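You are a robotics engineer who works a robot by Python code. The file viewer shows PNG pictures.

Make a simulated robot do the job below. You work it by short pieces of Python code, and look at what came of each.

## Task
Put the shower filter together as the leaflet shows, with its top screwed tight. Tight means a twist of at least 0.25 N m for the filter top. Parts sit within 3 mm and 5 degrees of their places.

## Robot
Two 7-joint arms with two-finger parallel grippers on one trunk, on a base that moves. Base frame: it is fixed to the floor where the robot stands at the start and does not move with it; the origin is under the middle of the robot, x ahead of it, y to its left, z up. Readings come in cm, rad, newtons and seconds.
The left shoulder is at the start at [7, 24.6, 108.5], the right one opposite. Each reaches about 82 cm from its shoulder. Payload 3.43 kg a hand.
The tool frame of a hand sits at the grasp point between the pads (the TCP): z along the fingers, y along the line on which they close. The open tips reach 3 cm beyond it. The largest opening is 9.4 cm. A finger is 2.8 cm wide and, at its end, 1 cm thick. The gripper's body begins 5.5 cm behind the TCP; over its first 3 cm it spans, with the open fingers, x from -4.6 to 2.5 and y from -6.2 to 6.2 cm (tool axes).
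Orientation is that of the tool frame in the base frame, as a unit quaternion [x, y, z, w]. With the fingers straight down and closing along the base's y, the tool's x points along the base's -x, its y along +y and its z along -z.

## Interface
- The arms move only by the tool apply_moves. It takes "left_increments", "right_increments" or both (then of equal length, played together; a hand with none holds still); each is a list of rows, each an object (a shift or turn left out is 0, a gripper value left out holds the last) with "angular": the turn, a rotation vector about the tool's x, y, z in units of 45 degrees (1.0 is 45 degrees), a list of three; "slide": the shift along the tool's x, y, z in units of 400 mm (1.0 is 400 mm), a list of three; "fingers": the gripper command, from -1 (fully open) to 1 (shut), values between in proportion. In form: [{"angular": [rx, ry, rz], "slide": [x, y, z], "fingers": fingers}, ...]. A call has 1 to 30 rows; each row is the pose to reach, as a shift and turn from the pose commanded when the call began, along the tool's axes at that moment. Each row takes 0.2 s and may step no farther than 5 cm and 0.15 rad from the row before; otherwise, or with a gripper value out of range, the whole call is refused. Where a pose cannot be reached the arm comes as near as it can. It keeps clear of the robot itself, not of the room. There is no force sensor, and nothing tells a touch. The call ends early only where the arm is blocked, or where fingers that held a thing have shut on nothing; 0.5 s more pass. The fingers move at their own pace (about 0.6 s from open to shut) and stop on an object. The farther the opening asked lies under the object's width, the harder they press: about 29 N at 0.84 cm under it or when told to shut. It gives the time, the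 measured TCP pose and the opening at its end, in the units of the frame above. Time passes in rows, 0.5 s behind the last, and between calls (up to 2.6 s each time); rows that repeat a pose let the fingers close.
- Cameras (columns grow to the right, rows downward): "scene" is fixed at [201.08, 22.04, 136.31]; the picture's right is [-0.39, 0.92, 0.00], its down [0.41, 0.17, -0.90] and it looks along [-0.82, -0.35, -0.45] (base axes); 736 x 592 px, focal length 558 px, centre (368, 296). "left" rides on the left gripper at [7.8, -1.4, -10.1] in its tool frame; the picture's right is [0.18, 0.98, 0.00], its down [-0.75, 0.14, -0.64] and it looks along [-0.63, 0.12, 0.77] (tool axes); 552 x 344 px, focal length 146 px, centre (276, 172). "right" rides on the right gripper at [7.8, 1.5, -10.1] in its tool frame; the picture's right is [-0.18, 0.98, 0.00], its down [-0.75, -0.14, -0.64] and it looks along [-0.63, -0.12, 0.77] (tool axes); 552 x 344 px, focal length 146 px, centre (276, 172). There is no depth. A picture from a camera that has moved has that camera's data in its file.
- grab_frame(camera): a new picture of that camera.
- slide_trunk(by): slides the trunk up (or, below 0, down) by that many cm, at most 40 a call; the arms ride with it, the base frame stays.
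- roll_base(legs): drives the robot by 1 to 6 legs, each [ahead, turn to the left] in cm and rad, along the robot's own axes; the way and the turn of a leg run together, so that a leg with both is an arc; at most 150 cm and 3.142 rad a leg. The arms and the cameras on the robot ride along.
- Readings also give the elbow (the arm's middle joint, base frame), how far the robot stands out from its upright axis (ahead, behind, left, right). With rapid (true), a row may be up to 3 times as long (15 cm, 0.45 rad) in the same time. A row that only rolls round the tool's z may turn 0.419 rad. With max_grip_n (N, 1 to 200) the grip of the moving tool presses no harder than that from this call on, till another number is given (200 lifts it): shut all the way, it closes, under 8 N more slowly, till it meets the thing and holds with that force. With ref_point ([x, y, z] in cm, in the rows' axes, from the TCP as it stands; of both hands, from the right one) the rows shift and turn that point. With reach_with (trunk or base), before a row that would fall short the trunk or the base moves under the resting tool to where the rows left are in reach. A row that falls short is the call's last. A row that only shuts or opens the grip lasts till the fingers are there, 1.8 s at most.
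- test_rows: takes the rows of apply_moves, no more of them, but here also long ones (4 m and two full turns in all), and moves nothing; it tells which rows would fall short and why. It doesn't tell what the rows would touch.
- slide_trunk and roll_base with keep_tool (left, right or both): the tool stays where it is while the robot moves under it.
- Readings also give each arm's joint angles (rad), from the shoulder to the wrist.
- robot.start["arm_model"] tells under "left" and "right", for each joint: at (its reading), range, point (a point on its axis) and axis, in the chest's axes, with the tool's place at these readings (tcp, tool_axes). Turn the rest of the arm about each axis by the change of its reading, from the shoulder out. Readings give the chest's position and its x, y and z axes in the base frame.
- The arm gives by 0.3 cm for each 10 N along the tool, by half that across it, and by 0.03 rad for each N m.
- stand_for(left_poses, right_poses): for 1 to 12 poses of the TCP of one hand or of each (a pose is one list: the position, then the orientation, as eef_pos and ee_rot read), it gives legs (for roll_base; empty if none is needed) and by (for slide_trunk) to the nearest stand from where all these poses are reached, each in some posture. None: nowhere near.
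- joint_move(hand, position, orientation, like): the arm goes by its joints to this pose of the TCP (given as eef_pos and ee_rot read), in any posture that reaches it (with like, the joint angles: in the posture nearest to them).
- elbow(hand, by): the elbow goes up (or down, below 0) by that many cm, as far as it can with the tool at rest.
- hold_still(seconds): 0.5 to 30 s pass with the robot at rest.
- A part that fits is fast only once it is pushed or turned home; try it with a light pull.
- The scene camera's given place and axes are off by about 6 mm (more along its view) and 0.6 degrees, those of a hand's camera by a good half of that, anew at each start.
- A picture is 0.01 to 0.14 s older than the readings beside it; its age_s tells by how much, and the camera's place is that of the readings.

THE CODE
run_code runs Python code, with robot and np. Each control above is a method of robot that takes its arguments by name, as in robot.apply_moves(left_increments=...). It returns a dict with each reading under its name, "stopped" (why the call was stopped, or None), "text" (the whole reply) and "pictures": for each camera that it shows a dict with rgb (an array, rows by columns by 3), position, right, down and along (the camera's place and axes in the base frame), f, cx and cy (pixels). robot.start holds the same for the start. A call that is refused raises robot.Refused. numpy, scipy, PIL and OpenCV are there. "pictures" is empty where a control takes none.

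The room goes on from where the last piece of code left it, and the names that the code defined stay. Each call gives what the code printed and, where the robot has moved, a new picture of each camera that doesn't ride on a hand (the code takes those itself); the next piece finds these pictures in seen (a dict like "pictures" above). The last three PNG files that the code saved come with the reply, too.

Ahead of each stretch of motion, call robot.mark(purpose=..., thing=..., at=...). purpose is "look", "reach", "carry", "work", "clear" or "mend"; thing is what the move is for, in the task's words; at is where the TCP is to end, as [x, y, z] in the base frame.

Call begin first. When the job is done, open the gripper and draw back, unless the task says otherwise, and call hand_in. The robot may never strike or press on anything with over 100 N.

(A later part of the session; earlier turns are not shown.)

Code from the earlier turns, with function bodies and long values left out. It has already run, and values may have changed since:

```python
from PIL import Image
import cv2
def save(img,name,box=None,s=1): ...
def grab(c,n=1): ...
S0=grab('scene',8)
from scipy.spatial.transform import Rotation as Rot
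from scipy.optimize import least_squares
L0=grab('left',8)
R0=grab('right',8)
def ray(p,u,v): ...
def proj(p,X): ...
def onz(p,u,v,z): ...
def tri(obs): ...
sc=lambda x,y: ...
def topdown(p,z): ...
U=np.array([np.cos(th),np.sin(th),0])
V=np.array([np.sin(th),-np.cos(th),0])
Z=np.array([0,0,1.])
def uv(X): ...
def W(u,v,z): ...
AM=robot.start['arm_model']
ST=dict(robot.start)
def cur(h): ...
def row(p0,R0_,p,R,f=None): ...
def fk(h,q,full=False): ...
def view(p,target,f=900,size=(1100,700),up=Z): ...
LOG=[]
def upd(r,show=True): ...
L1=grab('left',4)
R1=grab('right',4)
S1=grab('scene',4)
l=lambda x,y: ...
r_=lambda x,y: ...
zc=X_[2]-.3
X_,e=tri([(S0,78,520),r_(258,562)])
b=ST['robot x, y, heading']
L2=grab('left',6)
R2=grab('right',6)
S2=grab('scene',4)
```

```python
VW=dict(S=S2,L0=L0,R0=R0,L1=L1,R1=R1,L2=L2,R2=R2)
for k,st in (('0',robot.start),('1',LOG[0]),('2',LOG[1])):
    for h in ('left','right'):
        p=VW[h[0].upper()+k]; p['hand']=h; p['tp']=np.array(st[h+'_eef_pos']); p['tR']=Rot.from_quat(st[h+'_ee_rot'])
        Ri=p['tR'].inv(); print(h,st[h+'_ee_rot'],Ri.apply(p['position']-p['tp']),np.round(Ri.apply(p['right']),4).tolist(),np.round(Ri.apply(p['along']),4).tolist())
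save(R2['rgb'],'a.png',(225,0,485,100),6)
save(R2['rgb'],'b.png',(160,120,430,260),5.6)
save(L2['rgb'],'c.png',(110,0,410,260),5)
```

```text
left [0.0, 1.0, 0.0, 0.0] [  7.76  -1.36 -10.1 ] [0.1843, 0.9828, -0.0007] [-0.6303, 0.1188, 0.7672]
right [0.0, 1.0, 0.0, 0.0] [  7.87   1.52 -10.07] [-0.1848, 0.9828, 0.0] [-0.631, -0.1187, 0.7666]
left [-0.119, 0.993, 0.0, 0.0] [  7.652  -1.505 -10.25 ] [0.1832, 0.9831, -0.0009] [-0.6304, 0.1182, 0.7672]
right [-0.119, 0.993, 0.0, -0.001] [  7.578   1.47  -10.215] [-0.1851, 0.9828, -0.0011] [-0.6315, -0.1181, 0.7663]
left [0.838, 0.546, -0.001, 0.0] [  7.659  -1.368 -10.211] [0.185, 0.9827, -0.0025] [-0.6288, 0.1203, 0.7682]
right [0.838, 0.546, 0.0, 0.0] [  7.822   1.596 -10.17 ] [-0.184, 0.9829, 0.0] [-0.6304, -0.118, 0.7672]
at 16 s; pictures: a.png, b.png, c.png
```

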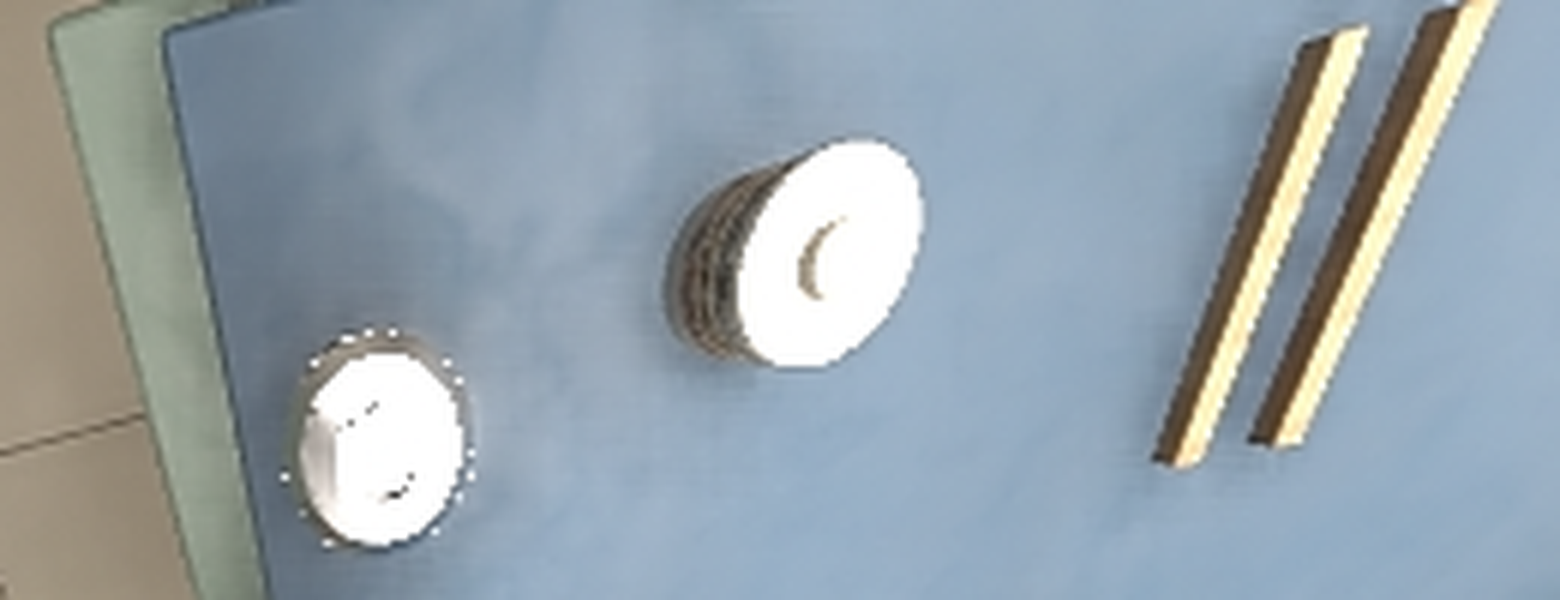

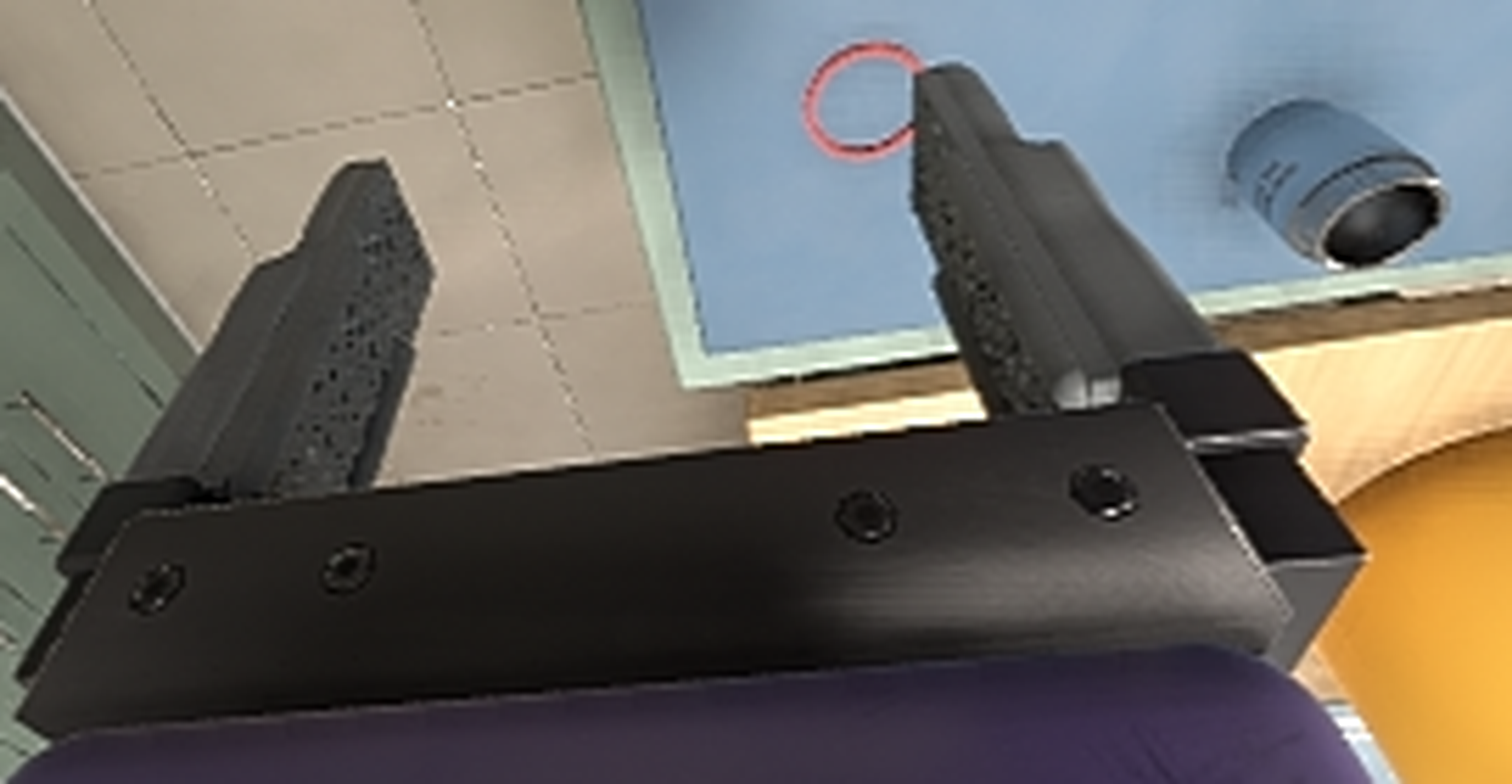

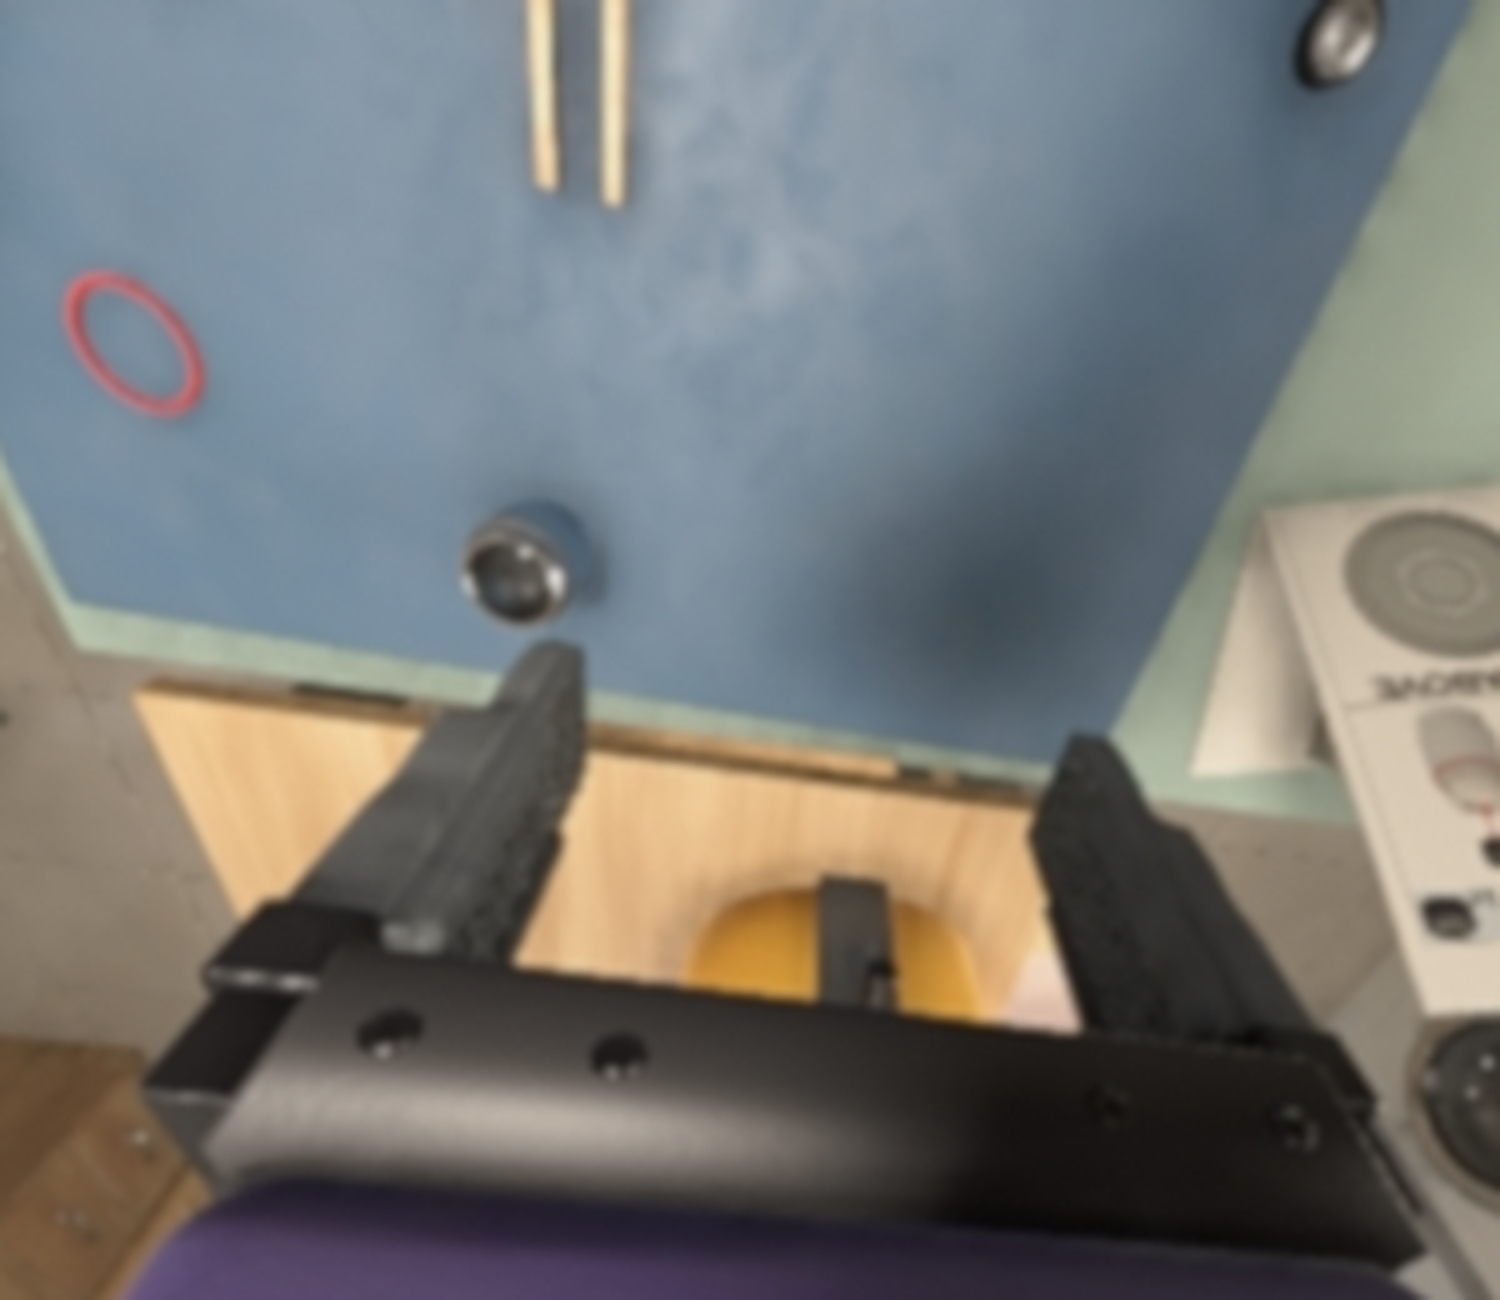

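```python
NOM={}
for h,s in (('left',-1),('right',1)):
    a=np.array([-0.6304,-0.1185*s,0.7671]);a/=np.linalg.norm(a); rr=np.array([-0.1846*s,0.9828,0]);rr-=a*(a@rr);rr/=np.linalg.norm(rr)
    NOM[h]=(np.array([7.78,-1.42 if s<0 else 1.5,-10.13]),np.stack([rr,np.cross(a,rr),a],1))
def camM(p): return Rot.from_matrix(np.stack([p['right'],p['down'],p['along']],1)).as_matrix()
def toolpose(p):
    t,M=NOM[p['hand']]; Rt=camM(p)@M.T
    return p['position']-Rt@t,Rt
CAL=dict(left=np.zeros(6),right=np.zeros(6),scene=np.zeros(6))
def mk(p,pos,M): return dict(rgb=p['rgb'],position=pos,right=M[:,0],down=M[:,1],along=M[:,2],f=p['f'],cx=p['cx'],cy=p['cy'])
rv=lambda v:cv2.Rodrigues(np.asarray(v,float))[0]
def tcam(p,cal=None):
    c=(cal or CAL)[p['hand']]; t,M=NOM[p['hand']]
    return mk(p,t+c[:3],rv(c[3:])@M)
def setpose(p):
    t,Rt=toolpose(p)
    if 'tp' in p:
        t=(t+p['tp'])/2; Rt=Rot.concatenate([Rot.from_matrix(Rt),p['tR']]).mean(weights=[.65,.35]).as_matrix()
    p['T']=(t,Rt)
def wcam(p,cal=None,dv=None):
    cal=cal or CAL
    if 'hand' not in p:
        if 'M' not in p: p['M']=camM(p)
        c=cal['scene']; return mk(p,p['position']+c[:3],rv(c[3:])@p['M'])
    if 'T' not in p: setpose(p)
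    t,Rt=p['T']
    if dv is None: dv=p.get('dv',np.zeros(6))
    t=t+dv[:3]; Rt=rv(dv[3:])@Rt
    c=cal[p['hand']]; t0,M=NOM[p['hand']]
    return mk(p,t+Rt@(t0+c[:3]),Rt@rv(c[3:])@M)
def C(o,s): return lambda x,y:(o[0]+x/s,o[1]+y/s)
ra=C((225,0),6); rb=C((160,120),5.6); lc=C((110,0),5); sa=C((360,230),6); q=C((0,0),2.5); la=C((120,90),8); r0b=C((370,140),10)
OBS={
'matNL':dict(S=sa(1366,359),L0=la(1262,412),R0=r0b(808,188),R2=ra(164,34)),
'matFR':dict(S=sa(555,81),L0=q(360,149),R0=q(803,317),R2=rb(707,355),L2=lc(72,599)),
'tabNL':dict(S=sa(1430,369),L0=la(1325,360),R0=r0b(912,78),R2=ra(47,32)),
'tabFR':dict(S=sa(522,71),L0=q(322,96),R0=q(772,282),R2=rb(683,391),L2=lc(80,648)),
'wood':dict(S=sa(442,44),L0=q(285,125),R0=q(747,321),R2=rb(746,419),L2=lc(133,692)),
'ring':dict(S=sa(691,225),L0=la(597,281),R2=rb(867,102),L2=lc(136,346)),
'matM':dict(S=(376.2,413.7),R1=q(287,424)),
'rail2':dict(S=sa(560,436),R2=ra(1184,467),L2=lc(546,190)),
'rail1':dict(S=sa(508,461),R2=ra(1289,446),L2=lc(613,207)),
'rail2n':dict(S=sa(775,531),R2=ra(1352,28)),
'leafB':dict(S=(283,367),L2=lc(1263,512),R1=q(62,367)),
'leafA':dict(S=(78,520),L2=q(1281,214),R1=q(258,562)),
'leafC':dict(S=(208,220.5),L2=lc(1428,1016)),
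}
# tool points: name -> (hand, sign of y, pixel)
TOB={'s1':[('right',-1,rb(157,586)),('right',1,rb(1104,491)),('left',-1,lc(391,1031)),('left',1,lc(1297,1127))],
's2':[('right',-1,rb(348,567)),('right',1,rb(867,516)),('left',-1,lc(620,1055)),('left',1,lc(1108,1106))],
'hc':[('right',-1,rb(130,514)),('right',1,rb(1161,404)),('left',-1,lc(340,947)),('left',1,lc(1318,1058))],
'tn':[('right',-1,rb(385,158)),('right',1,rb(916,68)),('left',-1,lc(583,645)),('left',1,lc(1074,731))],
'tf':[('right',-1,rb(436,272)),('right',1,rb(912,205)),('left',1,lc(1029,833))]}
TP0={'s1':[2.3,4.3,-6.5],'s2':[2.3,2.4,-6.5],'hc':[2.3,5,-5.5],'tn':[1.4,4.69,3],'tf':[-1.4,4.69,3]}
def BA(extra=None,xe=[],verbose=True):
    vs=[k for k in VW if 'hand' in VW[k]]; pn=list(OBS); tn=list(TOB)
    P0=[tri([(wcam(VW[v]),*o) for v,o in OBS[n].items()])[0] for n in pn]
    x0=np.concatenate([CAL['left'],CAL['right'],CAL['scene'],np.zeros(6*len(vs)),np.ravel(P0),np.ravel([TP0[n] for n in tn]),xe])
    def unpack(x):
        cal=dict(left=x[:6],right=x[6:12],scene=x[12:18]); i=18
        dv={v:x[i+6*k:i+6*k+6] for k,v in enumerate(vs)}; i+=6*len(vs)
        Pp={n:x[i+3*k:i+3*k+3] for k,n in enumerate(pn)}; i+=3*len(pn)
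        Tp={n:x[i+3*k:i+3*k+3] for k,n in enumerate(tn)}; i+=3*len(tn)
        return cal,dv,Pp,Tp,x[i:]
    def f(x,rep=False):
        cal,dv,Pp,Tp,xx=unpack(x); res=[]
        for h in ('left','right'): res+=[cal[h][:3]/.22,cal[h][3:]/.005]
        res+=[cal['scene'][:3]/.6,cal['scene'][3:]/.008]
        for v in vs: res+=[dv[v][:3]/.06,dv[v][3:]/.001]
        cams={v:wcam(VW[v],cal,dv.get(v)) for v in VW}
        for n in pn:
            for v,o in OBS[n].items():
                e=proj(cams[v],Pp[n])-o; res.append(e/.4)
                if rep and np.abs(e).max()>.6: print(n,v,e)
        tc=dict(left=tcam(L0,cal),right=tcam(R0,cal))
        for n in tn:
            for h,s,o in TOB[n]:
                e=proj(tc[h],Tp[n]*[1,s,1])-o; res.append(e/.4)
                if rep and np.abs(e).max()>.6: print(n,h,s,e)
        res.append(np.array([(Tp['tn'][0]+Tp['tf'][0])/.05,(Tp['tn'][1]-4.69)/.05,(Tp['tf'][1]-Tp['tn'][1])/.02,(Tp['tn'][2]-3)/.1,(Tp['tf'][2]-Tp['tn'][2])/.05]))
        res.append(np.array([Pp['matNL'][2]-Pp['matFR'][2],Pp['matNL'][2]-Pp['matM'][2],Pp['tabNL'][2]-Pp['tabFR'][2],Pp['rail1'][2]-Pp['rail2'][2],Pp['rail2n'][2]-Pp['rail2'][2]])/.03)
        if extra: res.append(extra(xx,cams,tc,Pp))
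        return np.concatenate(res)
    s=least_squares(f,x0,loss='soft_l1',f_scale=1.5,x_scale='jac',max_nfev=40)
    cal,dv,Pp,Tp,xx=unpack(s.x); CAL.update({k:v.copy() for k,v in cal.items()})
    for v in vs: VW[v]['dv']=dv[v].copy()
    sd=np.sqrt(np.diag(np.linalg.pinv(s.jac.T@s.jac)))
    if verbose:
        f(s.x,True); print('cost',s.cost,len(s.fun))
        for i,k in enumerate(cal): print(k,cal[k][:3],cal[k][3:]*1000,'sd',sd[6*i:6*i+3],sd[6*i+3:6*i+6]*1000)
        for n in pn: print(n,Pp[n])
        print(Tp)
    return xx,sd[len(sd)-len(xx):],Pp
_=BA()
r=robot.grab_frame(camera='right'); print(r['text'],r['pictures']['right']['position'],R2['position'])
```

```text
matNL L0 [0.162 0.855]
matFR L2 [0.358 0.681]
rail1 S [-0.771  0.027]
leafB L2 [-0.742 -0.092]
leafA L2 [0.387 1.132]
leafC L2 [-0.097 -0.681]
cost 44.254830795628116 192
left [-0.258  0.026  0.298] [-3.233  7.614  1.418] sd [0.083 0.029 0.116] [1.358 2.444 1.661]
right [ 0.103 -0.012  0.047] [ 6.526 11.652 -4.844] sd [0.084 0.031 0.117] [1.135 2.481 1.621]
scene [1.315 0.045 0.356] [0.748 1.187 9.246] sd [0.329 0.332 0.305] [2.512 1.905 2.082]
matNL [70.761 22.308 78.534]
matFR [ 53.926 -15.818  78.534]
tabNL [67.997 24.557 77.337]
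tabFR [ 50.294 -18.674  77.335]
wood [ 53.129 -21.794  79.142]
ring [69.238 -5.526 79.02 ]
matM [134.466  -5.996  78.536]
rail2 [92.967 -4.902 79.92 ]
rail1 [95.814 -6.125 79.928]
rail2n [97.078  4.243 79.917]
leafB [127.913 -27.859  77.967]
leafA [169.638 -33.429  78.017]
leafC [125.833 -42.791 104.186]
{'s1': array([ 2.324,  3.888, -6.269]), 's2': array([ 2.234,  2.151, -6.208]), 'hc': array([ 2.173,  4.731, -5.353]), 'tn': array([1.341, 4.73 , 2.952]), 'tf': array([-1.341,  4.728,  2.949])}
taken [ 70.94  14.79 115.36] [ 70.94  14.79 115.36]
at 16 s; pictures: none, as the robot has not moved
```

```python
TI=dict(R0=[(920,32),(1095,94)],R1=[(724,57),(651,257),(607,378),(470,322),(779,320),(879,165),(713,416)],R2=[(541,193),(398,232),(601,346),(485,369),(640,441)],L0=[(741,53),(866,177),(760,309),(1123,117),(693,205),(958,271)],L1=[(466,153),(226,145),(399,272)])
for v in TI:
    print(v,[uv(onz(wcam(VW[v]),*q(*o),0))[:2].round(1).tolist() for o in TI[v]])
print([uv(onz(wcam(S2),*o,0))[:2].round(1).tolist() for o in [(608,386),(707,517)]])
```

```text
R0 [[-36.7, 14.3], [-36.4, -30.9]]
R1 [[8.5, -31.1], [54.1, -32.0], [99.4, -32.9], [98.7, 14.2], [53.6, -76.8], [8.3, -76.1], [97.7, -75.9]]
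R2 [[-37.0, 13.3], [-81.2, 13.7], [-37.0, 58.6], [-81.2, 58.8], [-36.3, 102.8]]
L0 [[-36.8, 13.5], [-36.7, -31.6], [9.2, -31.0], [-82.2, -77.8], [-4.2, 5.9], [-36.0, -77.4]]
L1 [[53.6, -31.8], [98.9, 13.3], [99.6, -31.1]]
[[-80.5, 20.4], [-36.1, -31.6]]
at 16 s; pictures: none, as the robot has not moved
```

```python
from scipy.ndimage import map_coordinates, gaussian_filter1d
def samp(img,pts):
    return np.stack([map_coordinates(img[...,c].astype(float),[pts[...,1]-.5,pts[...,0]-.5],order=1,mode='nearest') for c in range(3)],-1)
def find(cam,X,T,rng=2.,mode='edge',thr=5,w=1.,col=None):
    a=proj(cam,X); t=proj(cam,X+T*.01)-a; t/=np.linalg.norm(t,axis=1)[:,None]; n=np.stack([-t[:,1],t[:,0]],1)
    s=np.arange(-rng-2.5,rng+2.51,.1); ws=np.linspace(-w,w,7)
    pr=samp(cam['rgb'],a[:,None,None]+n[:,None,None]*s[None,:,None,None]+t[:,None,None]*ws[None,None,:,None]).mean(2)
    if mode=='edge':
        g=gaussian_filter1d(pr,5,axis=1,order=1)*10
        g=np.linalg.norm(g,axis=2) if col is None else np.abs(g@np.array(col,float))
    else:
        y=pr@np.array(col if col is not None else [-1/3]*3); g=(gaussian_filter1d(y,4,axis=1)-gaussian_filter1d(y,12,axis=1))
    g[:,np.abs(s)>rng]=-1; i=g.argmax(1); H_,W_=cam['rgb'].shape[:2]
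    ok=(g.max(1)>thr)&(np.abs(s[i])<rng-.15)&(a[:,0]>3)&(a[:,1]>3)&(a[:,0]<W_-3)&(a[:,1]<H_-3)&((X-cam['position'])@cam['along']>1)
    return (a+n*s[i][:,None])[ok]
def rays(cam,px):
    return cam['along']+np.outer((px[:,0]-cam['cx'])/cam['f'],cam['right'])+np.outer((px[:,1]-cam['cy'])/cam['f'],cam['down'])
def lineres(cam,px,A,T):
    n=np.cross(A-cam['position'],T); return rays(cam,px)@n/np.hypot(n@cam['right'],n@cam['down'])*cam['f']
# tile segments: view, direction, index, from, to
SEG=[('R0','u',0,-60,10),('R0','v',0,-45,40),('R0','v',1,-36,-5),('R0','v',2,-35,0),('R0','v',3,-35,0),('R0','v',4,-35,0),
('R1','v',0,5,95),('R1','u',1,-70,-15),('R1','u',2,-72,0),('R1','u',3,-70,40),('R1','v',1,75,110),
('R2','u',0,-15,100),('R2','u',-1,-15,70),('R2','v',1,-95,-20),('R2','v',2,-95,-20),
('L0','u',0,-70,25),('L0','v',0,-80,15),('L0','v',1,-50,-15),('L0','u',-1,-100,-40),('L1','v',0,25,150),('L1','u',2,-65,0),('L1','u',3,-40,40),('L1','v',1,75,135),('L1','u',1,-68,-42),('S','v',0,-70,0),('S','u',0,-35,5)]
TL=[]
for v,d,k,a,b_ in SEG:
    ts=np.linspace(a,b_,12)
    X_=np.array([W(-36.6+45*k,t,0) if d=='u' else W(t,-31.5+45*k,0) for t in ts]); T=V if d=='u' else U
    px=find(wcam(VW[v]),X_,T,2.5,'ridge',1.0,w=4)
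    if len(px)>3:
        ln=cv2.fitLine(px.astype(np.float32),cv2.DIST_L1,0,.01,.01).ravel(); e=(px-ln[2:])@[-ln[1],ln[0]]; px=px[np.abs(e)<.6]
        TL.append((v,d,k,px))
def tileres(x,cams,rep=False):
    res=[]; Ru=rv([0,0,x[2]]); U2=Ru@U; V2=Ru@V; o=W(x[0],x[1],0)
    for v,d,k,px in TL:
        e=lineres(cams[v],px,o+x[3]*k*(U2 if d=='u' else V2),V2 if d=='u' else U2); res.append(e/.35)
        if rep: print(v,d,k,e.round(1))
    return np.concatenate(res)
xt,sd,Pp=BA(lambda x,cams,tc,Pp:tileres(x,cams),[-36.6,-31.5,0,45]); print(xt,sd)
_=tileres(xt,{v:wcam(VW[v]) for v in VW},True)
```

```text
matNL L0 [0.045 1.103]
matFR L2 [0.309 0.671]
matM R1 [-0.677  0.216]
rail1 S [-0.889 -0.006]
leafB L2 [-0.931 -0.147]
leafB R1 [0.046 0.714]
leafA L2 [0.353 1.24 ]
leafC L2 [-0.098 -0.702]
s2 right -1 [0.696 0.08 ]
hc right -1 [0.032 0.685]
cost 80.5322677608777 439
left [-0.188  0.026  0.167] [-2.191  6.991  0.407] sd [0.059 0.023 0.099] [0.81  1.188 1.176]
right [ 0.19  -0.02  -0.074] [ 4.328  8.6   -3.731] sd [0.06  0.024 0.1  ] [0.774 0.963 1.242]
scene [0.942 0.077 0.39 ] [0.92  1.754 9.96 ] sd [0.287 0.329 0.297] [2.457 1.803 2.01 ]
matNL [70.798 22.272 78.823]
matFR [ 53.962 -15.781  78.821]
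tabNL [68.03  24.506 77.64 ]
tabFR [ 50.343 -18.63   77.636]
wood [ 53.167 -21.753  79.41 ]
ring [69.257 -5.499 79.287]
matM [134.317  -5.894  78.821]
rail2 [92.952 -4.867 80.206]
rail1 [95.794 -6.09  80.214]
rail2n [97.035  4.259 80.202]
leafB [127.774 -27.707  78.169]
leafA [169.368 -33.248  78.244]
leafC [125.769 -42.571 104.372]
{'s1': array([ 2.406,  3.88 , -6.411]), 's2': array([ 2.318,  2.146, -6.35 ]), 'hc': array([ 2.247,  4.728, -5.493]), 'tn': array([1.351, 4.763, 2.91 ]), 'tf': array([-1.353,  4.762,  2.904])}
[-36.302 -31.269   0.003  45.163] [0.097 0.101 0.001 0.043]
R0 u 0 [ 0.1 -0.   0.1 -0.3 -0.2  0.1  0.1 -0.   0.  -0.1 -0.  -0. ]
R0 v 0 [ 0.   0.2 -0.  -0.   0.1  0.2  0.   0.1  0.3]
R0 v 1 [0.1 0.1 0.  0.1 0.  0.1 0.  0.1 0.1 0.1 0.2 0.2]
R0 v 2 [ 0.   0.1 -0.  -0.2 -0.3 -0.5 -0.4 -0.1  0.   0.1]
R0 v 3 [-0.1 -0.3  0.2 -0.  -0.2  0.3  0.3]
R1 v 0 [ 0.3  0.1  0.1  0.2  0.3  0.1  0.  -0.   0.1 -0.1  0.1  0.1]
R1 u 1 [ 0.1  0.   0.1 -0.  -0.2 -0.1 -0.1 -0.1  0.1  0.1 -0.   0. ]
R1 u 2 [ 0.  -0.  -0.1 -0.1 -0.1  0.2 -0.   0.   0.3  0.1 -0.1]
R1 u 3 [ 0.   0.1  0.1 -0.3  0.  -0.1 -0.1 -0.  -0.2 -0.1  0.  -0.1]
R1 v 1 [ 0.2 -0.1 -0.1 -0.3 -0.4 -0.5 -0.3 -0.   0.   0.   0.1 -0. ]
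R2 u 0 [ 0.1 -0.2  0.   0.1 -0.2 -0.   0.  -0.1  0.3  0.  -0.   0.1]
R2 u -1 [ 0.2  0.2  0.3  0.2  0.1  0.1 -0.4  0.   0.1  0.1 -0.4 -0.1]
R2 v 1 [-0.1 -0.1 -0.  -0.1 -0.1 -0.  -0.1 -0.   0.1  0.1  0.   0.1]
R2 v 2 [-0.   0.   0.  -0.  -0.1 -0.1 -0.1  0.   0.1 -0.1 -0.1]
L0 u 0 [ 0.2 -0.  -0.1 -0.  -0.3  0.1 -0.  -0.   0.4  0.5 -0.6]
L0 v 0 [-0.4 -0.2 -0.1  0.1  0.1 -0.   0.5  0.5]
L0 v 1 [ 0.2  0.   0.   0.1  0.1 -0.   0.  -0.1 -0.1 -0. ]
L0 u -1 [ 0.1 -0.1 -0.2 -0.4 -0.1  0.2  0.1  0.1  0.2  0.1 -0.2]
L1 v 0 [-0.3 -0.1  0.  -0.1 -0.  -0.   0.1  0.1  0.1  0.2  0.2  0.3]
L1 u 2 [-0.1 -0.1 -0.4 -0.1  0.  -0.3  0.1  0.1  0.1]
L1 u 3 [-0.  -0.3 -0.2 -0.1 -0.3 -0.1 -0.2 -0.2  0. ]
L1 v 1 [ 0.2 -0.1 -0.6  0.3  0.3 -0.1 -0.6 -0.4  0.1]
L1 u 1 [ 0.1  0.1  0.   0.   0.   0.1 -0.   0.1  0.2  0.2  0.2  0.4]
at 16 s; pictures: none, as the robot has not moved
```

```python
def basis(ax):
    ax=np.asarray(ax,float)/np.linalg.norm(ax); e1=np.array([1.,0,0]) if abs(ax[0])<.9 else np.array([0,0,1.]); e1-=ax*(e1@ax); e1/=np.linalg.norm(e1); return e1,np.cross(ax,e1),ax
def circ(c,r,ax=Z,a0=0,a1=360,n=48):
    e1,e2,_=basis(ax); a=np.radians(np.linspace(a0,a1,n)); 
    return np.asarray(c)+r*(np.outer(np.cos(a),e1)+np.outer(np.sin(a),e2)),np.outer(-np.sin(a),e1)+np.outer(np.cos(a),e2)
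def circres(cam,px,c,r,ax=Z):
    ax=np.asarray(ax,float); c=np.asarray(c)
    def g(p):
        d=rays(cam,p); X=cam['position']+d*(((c-cam['position'])@ax)/(d@ax))[:,None]; return np.linalg.norm(X-c,axis=1)-r
    g0=g(px); return g0/np.hypot(g(px+[.01,0])-g0,g(px+[0,.01])-g0)*.01
def ov(cam,center,half,circs=[],size=500,pts=None,name=None):
    c=proj(cam,center) if len(center)==3 else np.array(center); x0,y0=int(c[0]-half),int(c[1]-half); s=size/(2*half)
    im=np.array(Image.fromarray(cam['rgb']).crop((x0,y0,x0+2*half,y0+2*half)).resize((size,size),Image.LANCZOS))
    for k,cc in enumerate(circs):
        p=(proj(cam,circ(*cc,n=41)[0] if isinstance(cc,tuple) else cc)-[x0,y0])*s
        for a in p: cv2.circle(im,(int(a[0]),int(a[1])),1,[(255,0,0),(0,255,0),(255,255,0),(255,0,255),(0,255,255)][k%5],-1)
    if pts is not None:
        for a in (pts-[x0,y0])*s: cv2.circle(im,(int(a[0]),int(a[1])),2,(0,0,255),-1)
    cv2.putText(im,f'{x0},{y0} x{s:.2f}',(3,14),0,.5,(255,255,255))
    if name: Image.fromarray(im).save(name)
    return im
def mont(ims,name,cols=3):
    while len(ims)%cols: ims=ims+[np.zeros_like(ims[0])]
    Image.fromarray(np.vstack([np.hstack(ims[i:i+cols]) for i in range(0,len(ims),cols)])).save(name)
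zm=78.82
cS,cR,cL=wcam(S1 if 0 else S2),wcam(R2),wcam(L2)
ct=tri([(cS,*sa(988,256)),(cR,*ra(829,257))]);print(ct)
bt=tri([(cS,*sa(263,156)),(cR,*rb(1380,224)),(cL,*lc(516,581))]);print(bt)
tt=tri([(cS,*sa(1102,156)),(wcam(R0),*r0b(573,386)),(wcam(L0),*la(983,458))]);print(tt)
P3=lambda c,z:np.array([c[0],c[1],z])
ct,bt,tt=ct[0],bt[0],tt[0]
cc=[(ct,2.25),(P3(ct,zm),2.25),(ct+[0,0,1.2],.8)]
bc=[(bt,2.6),(bt,2.35),(bt-[0,0,1.3],3.05),(P3(bt,zm),2.75),(P3(bt,zm+1.5),3.05)]
mont([ov(cS,ct-[0,0,3],24,cc),ov(cR,ct-[0,0,2],28,cc),ov(wcam(L0),ct-[0,0,2],16,cc),ov(cS,bt-[0,0,3],24,bc),ov(cR,bt-[0,0,3],24,bc),ov(cL,bt-[0,0,2],20,bc)],'a.png')
mont([ov(cS,ct-[0,0,3],24),ov(cR,ct-[0,0,2],28),ov(wcam(S0),tt-[0,0,3],24),ov(cS,bt-[0,0,3],24),ov(cR,bt-[0,0,3],24),ov(cL,bt-[0,0,2],20)],'b.png')
```

```text
(array([82.352,  8.487, 85.55 ]), [array([0.128, 0.047]), array([0.071, 0.206])])
(array([ 85.583, -19.389,  86.06 ]), [array([0.019, 0.59 ]), array([0.602, 0.013]), array([-0.526,  0.252])])
(array([70.771, 11.04 , 85.684]), [array([0.133, 0.059]), array([0.024, 0.038]), array([-0.111, -0.036])])
at 16 s; pictures: a.png, b.png
```

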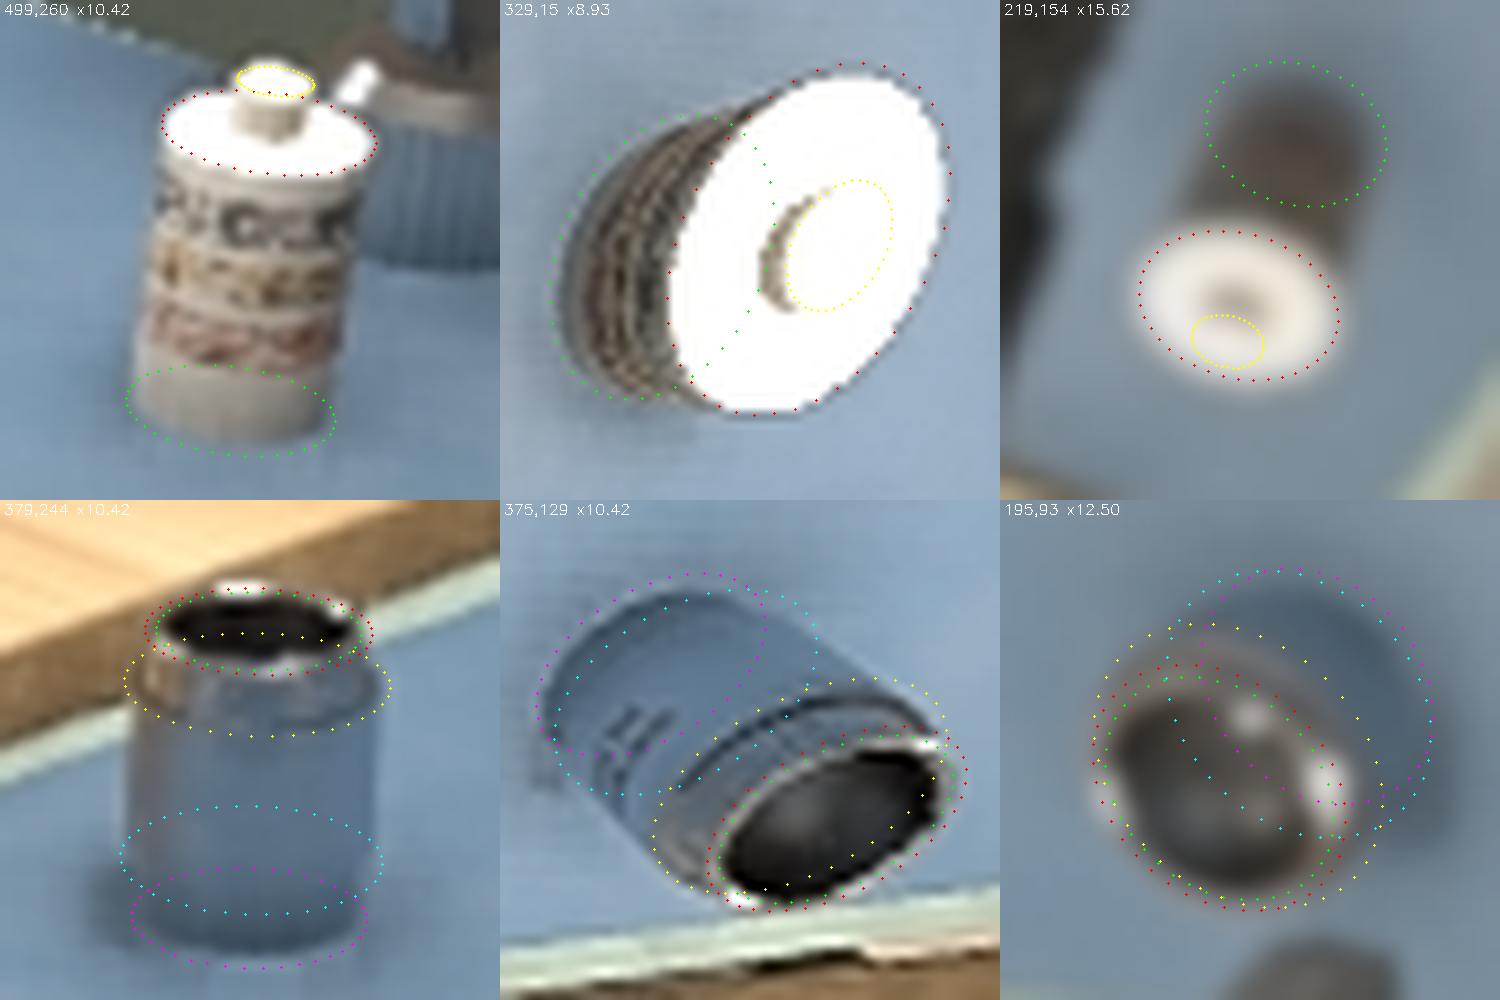

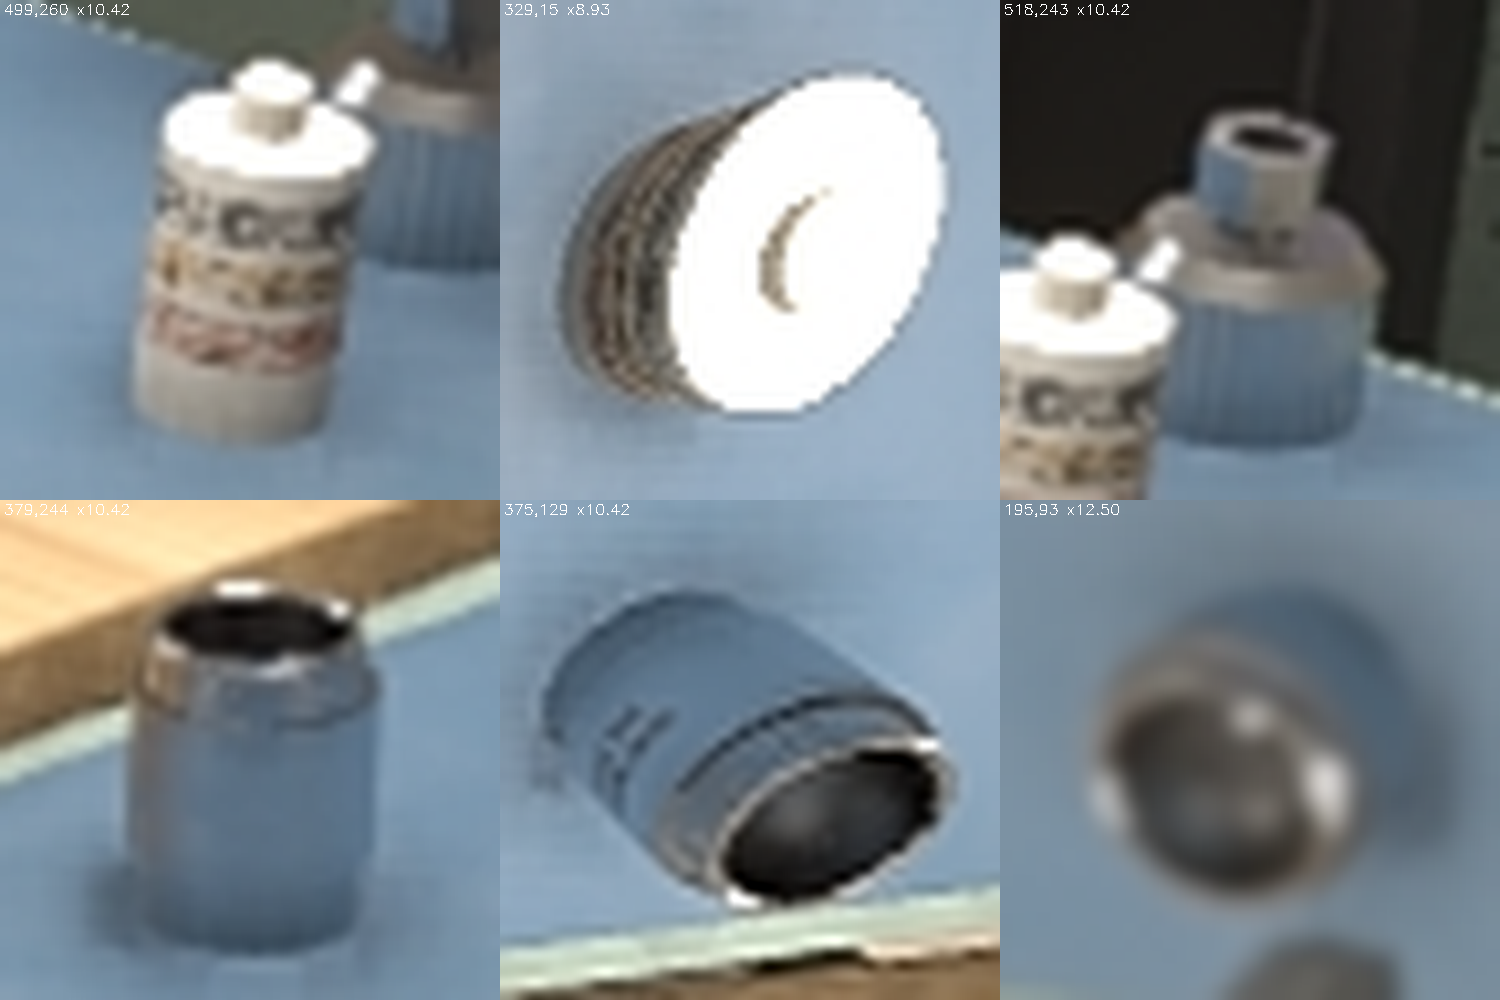

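```python
A_,B_,C_=Pp['leafA'],Pp['leafB'],Pp['leafC']
ex=(B_-A_);Wd=np.linalg.norm(ex);ex/=Wd; ey=B_-C_;Hd=np.linalg.norm(ey);ey/=Hd; print(Wd,Hd,ex@ey)
o_=C_-ex*Wd
def leaf(cam,x0,x1,y0,y1,s):
    xx,yy=np.meshgrid(np.arange(x0,x1,1/s),np.arange(y0,y1,1/s)); m=(proj(cam,o_+xx[...,None]*ex+yy[...,None]*ey)-.5).astype(np.float32)
    return cv2.remap(cam['rgb'],m[...,0],m[...,1],cv2.INTER_LANCZOS4)
save(leaf(wcam(S0),11,42,4,18,50),'a.png'); save(leaf(wcam(S0),0,30,16,30,50),'b.png'); save(leaf(wcam(S0),0,22,4,18,50),'c.png')
```

```text
41.96100039337893 30.1920017997998 0.000706718733743014
at 16 s; pictures: a.png, b.png, c.png
```

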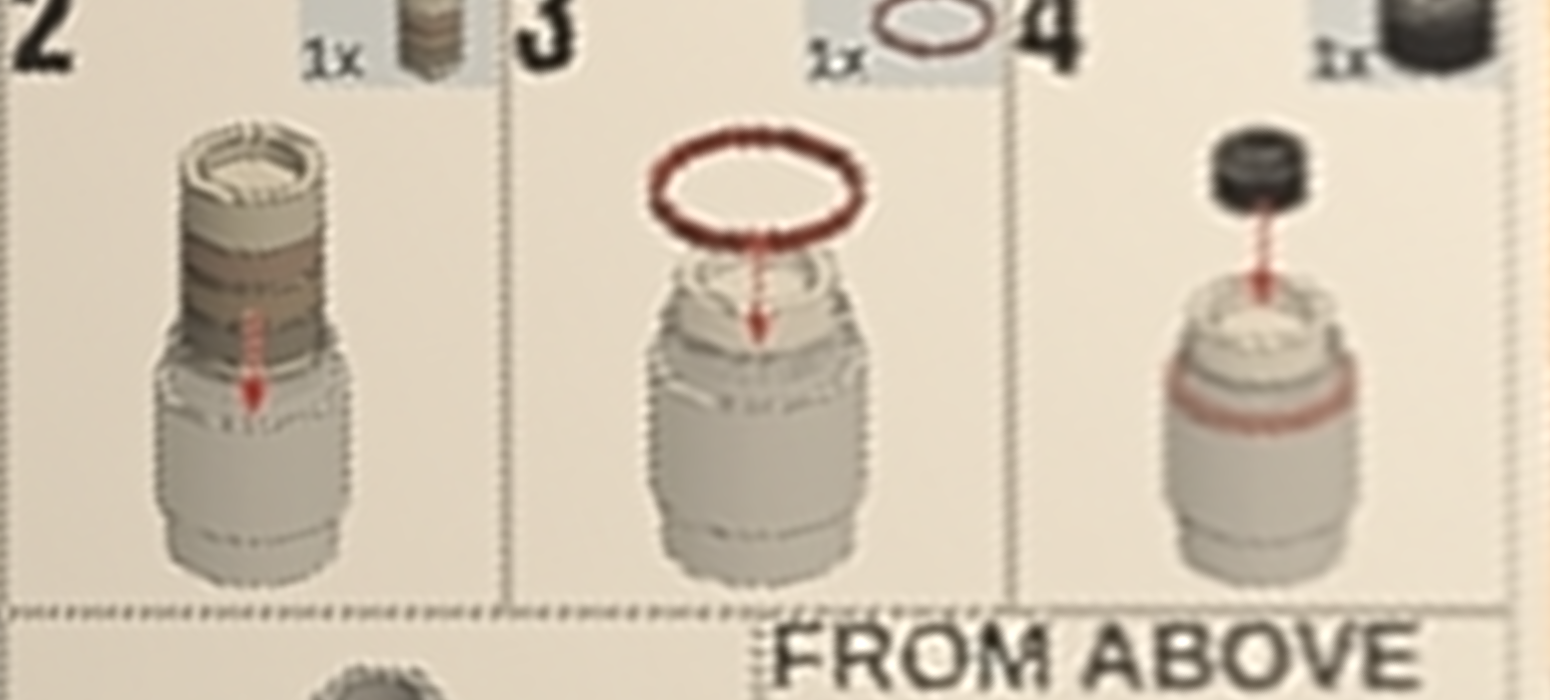

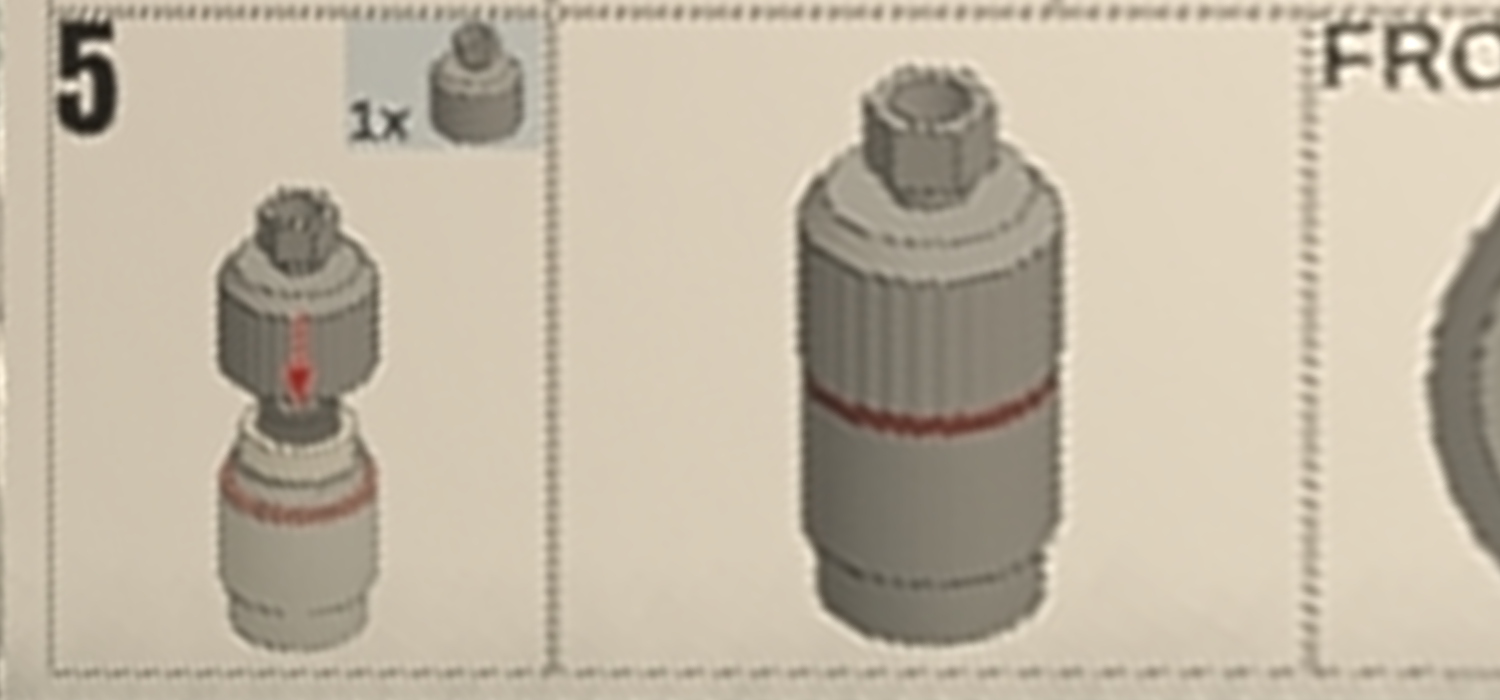

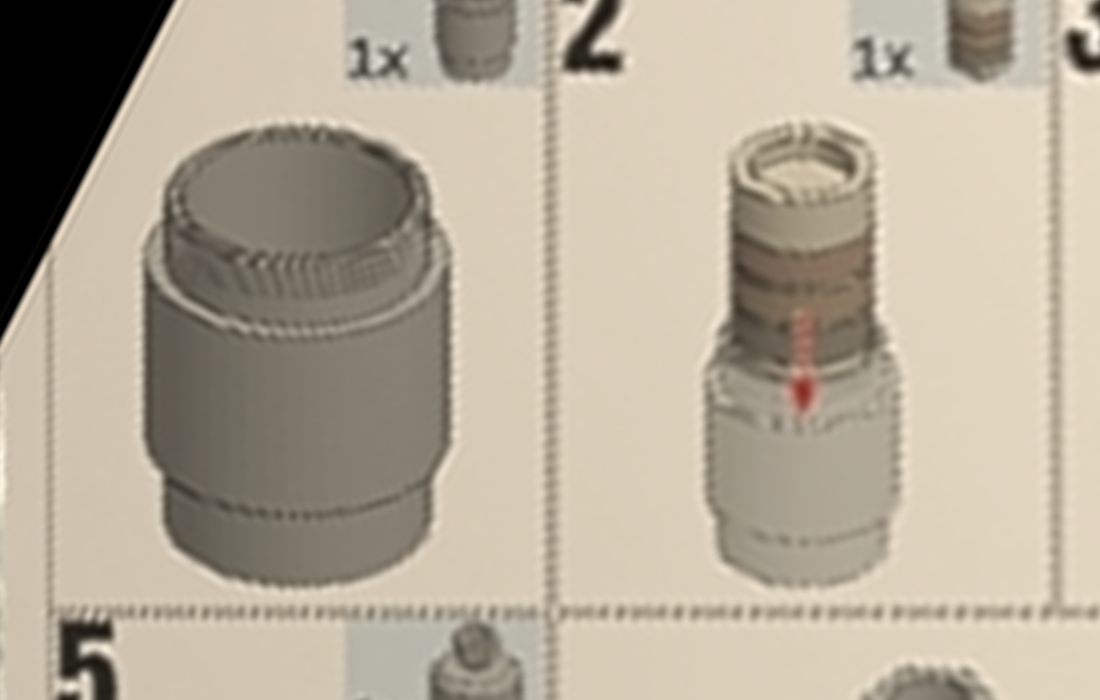

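```python
def frame():
    global CH,RC,F,Lf
    CH=np.array(ST['chest position']); RC=np.array(ST['chest axes']).T; hd=np.arctan2(RC[1,0],RC[0,0]); F=np.array([np.cos(hd),np.sin(hd),0]); Lf=np.cross(Z,F)
frame()
def B(a,l,z): return P3(CH,0)+a*F+l*Lf+z*Z
def toB(X): d=np.asarray(X)-P3(CH,0); return np.array([d@F,d@Lf,d[2]])
def ori(z,x):
    z=np.asarray(z,float)/np.linalg.norm(z); x=np.asarray(x,float); x=x-z*(x@z); x/=np.linalg.norm(x); return Rot.from_matrix(np.stack([x,np.cross(z,x),z],1))
def down(yaw=0): return Rot.from_rotvec([0,0,np.radians(yaw)])*ori(-Z,-F)
def test(**kw):
    a={}
    for h,ps in kw.items():
        p0,Rr=cur(h); a[h+'_increments']=[row(p0,Rr,p[0],p[1]) for p in ps]
    return robot.test_rows(**a)['text']
def ik(h,p,R,q0,wq=None):
    pc=RC.T@(np.asarray(p)-np.array(ST['chest position'])); Rc=RC.T@R.as_matrix(); rg=np.array(AM[h]['range']); q0=np.clip(q0,rg[:,0]+.02,rg[:,1]-.02); wq=np.ones(7)*.02 if wq is None else np.array(wq)
    def f(q):
        t,M=fk(h,q); return np.concatenate([t-pc,30*Rot.from_matrix(M@Rc.T).as_rotvec(),wq*(q-q0)])
    s=least_squares(f,q0,bounds=(rg[:,0],rg[:,1])); return s.x,np.linalg.norm(s.fun[:6]),fk(h,s.x,True)[2][3]
print(toB(ct),toB(bt),toB(tt),toB(Pp['ring']))
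pre=P3(ct,92);g=P3(ct,85.05)
print(test(right=[(pre,down()),(g,down()),(pre,down())]))
for x in (Z,-Z,-F):
    print(x,test(right=[(pre,down()),(g,down()),(pre,down()),(B(48,-5,101),ori(Lf,x))]))
print(test(left=[(B(48,3,101),ori(-Lf,-F)),(P3(bt,98),down()),(P3(bt,89),down())]))
print(test(right=[(P3(bt,98),down()),(P3(bt,87.5),down())]))
for q2 in (-.3,0,.3,.6,.9):
    q0=np.array(ST['right_joint angles']);q0[1]=q2;wq=[.01,.3,.01,.01,.01,.01,.01]
    a=ik('right',g,down(),q0,wq);print(q2,a)
    for x in (Z,-Z): print('   ',ik('right',B(48,-5,101),ori(Lf,x),a[0],wq))
```

```text
[ 38.362 -11.468  85.55 ] [62.575  2.718 86.06 ] [ 40.69  -23.095  85.684] [ 56.437 -17.819  79.287]
right hand would fall short: row 1, 2, 3 (row 1: the arm would meet the robot's body; short by 20.6 cm and 0.0 rad; another posture of the arm reaches the last pose; with reach_with the robot looks for a place from which the rows are in reach)
[0. 0. 1.] right hand would fall short: row 1, 2, 3, 4 (row 1: the arm would meet the robot's body; short by 20.6 cm and 0.0 rad; another posture of the arm reaches the last pose; with reach_with the robot looks for a place from which the rows are in reach)
[-0. -0. -1.] right hand would fall short: row 1, 2, 3, 4 (row 1: the arm would meet the robot's body; short by 20.6 cm and 0.0 rad; another posture of the arm reaches the last pose; with reach_with the robot looks for a place from which the rows are in reach)
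[ 0.403  0.915 -0.   ] right hand would fall short: row 1, 2, 3, 4 (row 1: the arm would meet the robot's body; short by 20.6 cm and 0.0 rad; another posture of the arm reaches the last pose; with reach_with the robot looks for a place from which the rows are in reach)
every row is in reach
every row is in reach
-0.3 (array([ 2.723, -0.302,  0.317,  2.182,  0.431, -0.559,  0.301]), np.float64(1.0122311268060747e-05), array([ 20.67 , -15.134,  23.876]))
    (array([ 2.397, -0.293, -0.164,  1.882,  2.634, -2.279,  1.394]), np.float64(3.117771765044228e-05), array([ 28.016, -16.73 ,  18.514]))
    (array([ 2.396, -0.296, -0.166,  1.882, -2.162,  2.283, -0.262]), np.float64(4.032275018065171e-05), array([ 28.017, -16.65 ,  18.479]))
0 (array([ 2.608, -0.004,  0.421,  2.182, -0.288, -0.585,  0.908]), np.float64(2.4530035762442175e-05), array([ 24.044, -23.286,  23.553]))
    (array([ 2.418,  0.002,  0.018,  1.882,  2.178, -1.886,  1.139]), np.float64(1.74488679059268e-05), array([ 28.365, -24.615,  19.759]))
    (array([ 2.418, -0.   ,  0.017,  1.882, -2.169,  1.888, -0.069]), np.float64(2.6878374811355027e-05), array([ 28.37 , -24.561,  19.753]))
0.3 (array([ 2.443,  0.296,  0.577,  2.182, -0.766, -0.819,  1.377]), np.float64(2.7868990495952125e-05), array([ 26.995, -31.526,  19.989]))
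    (array([ 2.384,  0.301,  0.207,  1.882,  1.787, -1.535,  1.016]), np.float64(1.3463267661507561e-05), array([ 28.212, -32.62 ,  18.25 ]))
    (array([ 2.384,  0.299,  0.206,  1.882, -2.253,  1.536,  0.116]), np.float64(2.2218742662546592e-05), array([ 28.22 , -32.587,  18.256]))
0.6 (array([ 2.159,  0.595,  0.852,  2.182, -1.008, -1.202,  1.675]), np.float64(3.0389873909759252e-05), array([ 29.056, -39.001,  12.399]))
    (array([ 2.272,  0.599,  0.448,  1.882,  1.383, -1.213,  1.011]), np.float64(1.6371562874346582e-05), array([ 27.524, -39.899,  13.871]))
    (array([ 2.273,  0.598,  0.447,  1.882, -2.425,  1.214,  0.342]), np.float64(2.129071290626352e-05), array([ 27.533, -39.871,  13.889]))
0.9 (array([ 1.507,  0.812,  1.495,  2.182, -1.112, -1.807,  1.942]), np.float64(0.0003578338595110983), array([ 29.   , -43.6  ,  -1.612]))
    (array([ 0.693,  0.813,  2.418,  1.883, -0.485, -0.999,  2.197]), np.float64(9.597732788593819e-06), array([ 22.328, -44.316, -14.961]))
    (array([ 2.082,  0.817,  0.73 ,  1.882, -2.662,  0.995,  0.588]), np.float64(2.561277234728786e-05), array([ 26.615, -44.375,   8.49 ]))
at 16 s; pictures: scene
```

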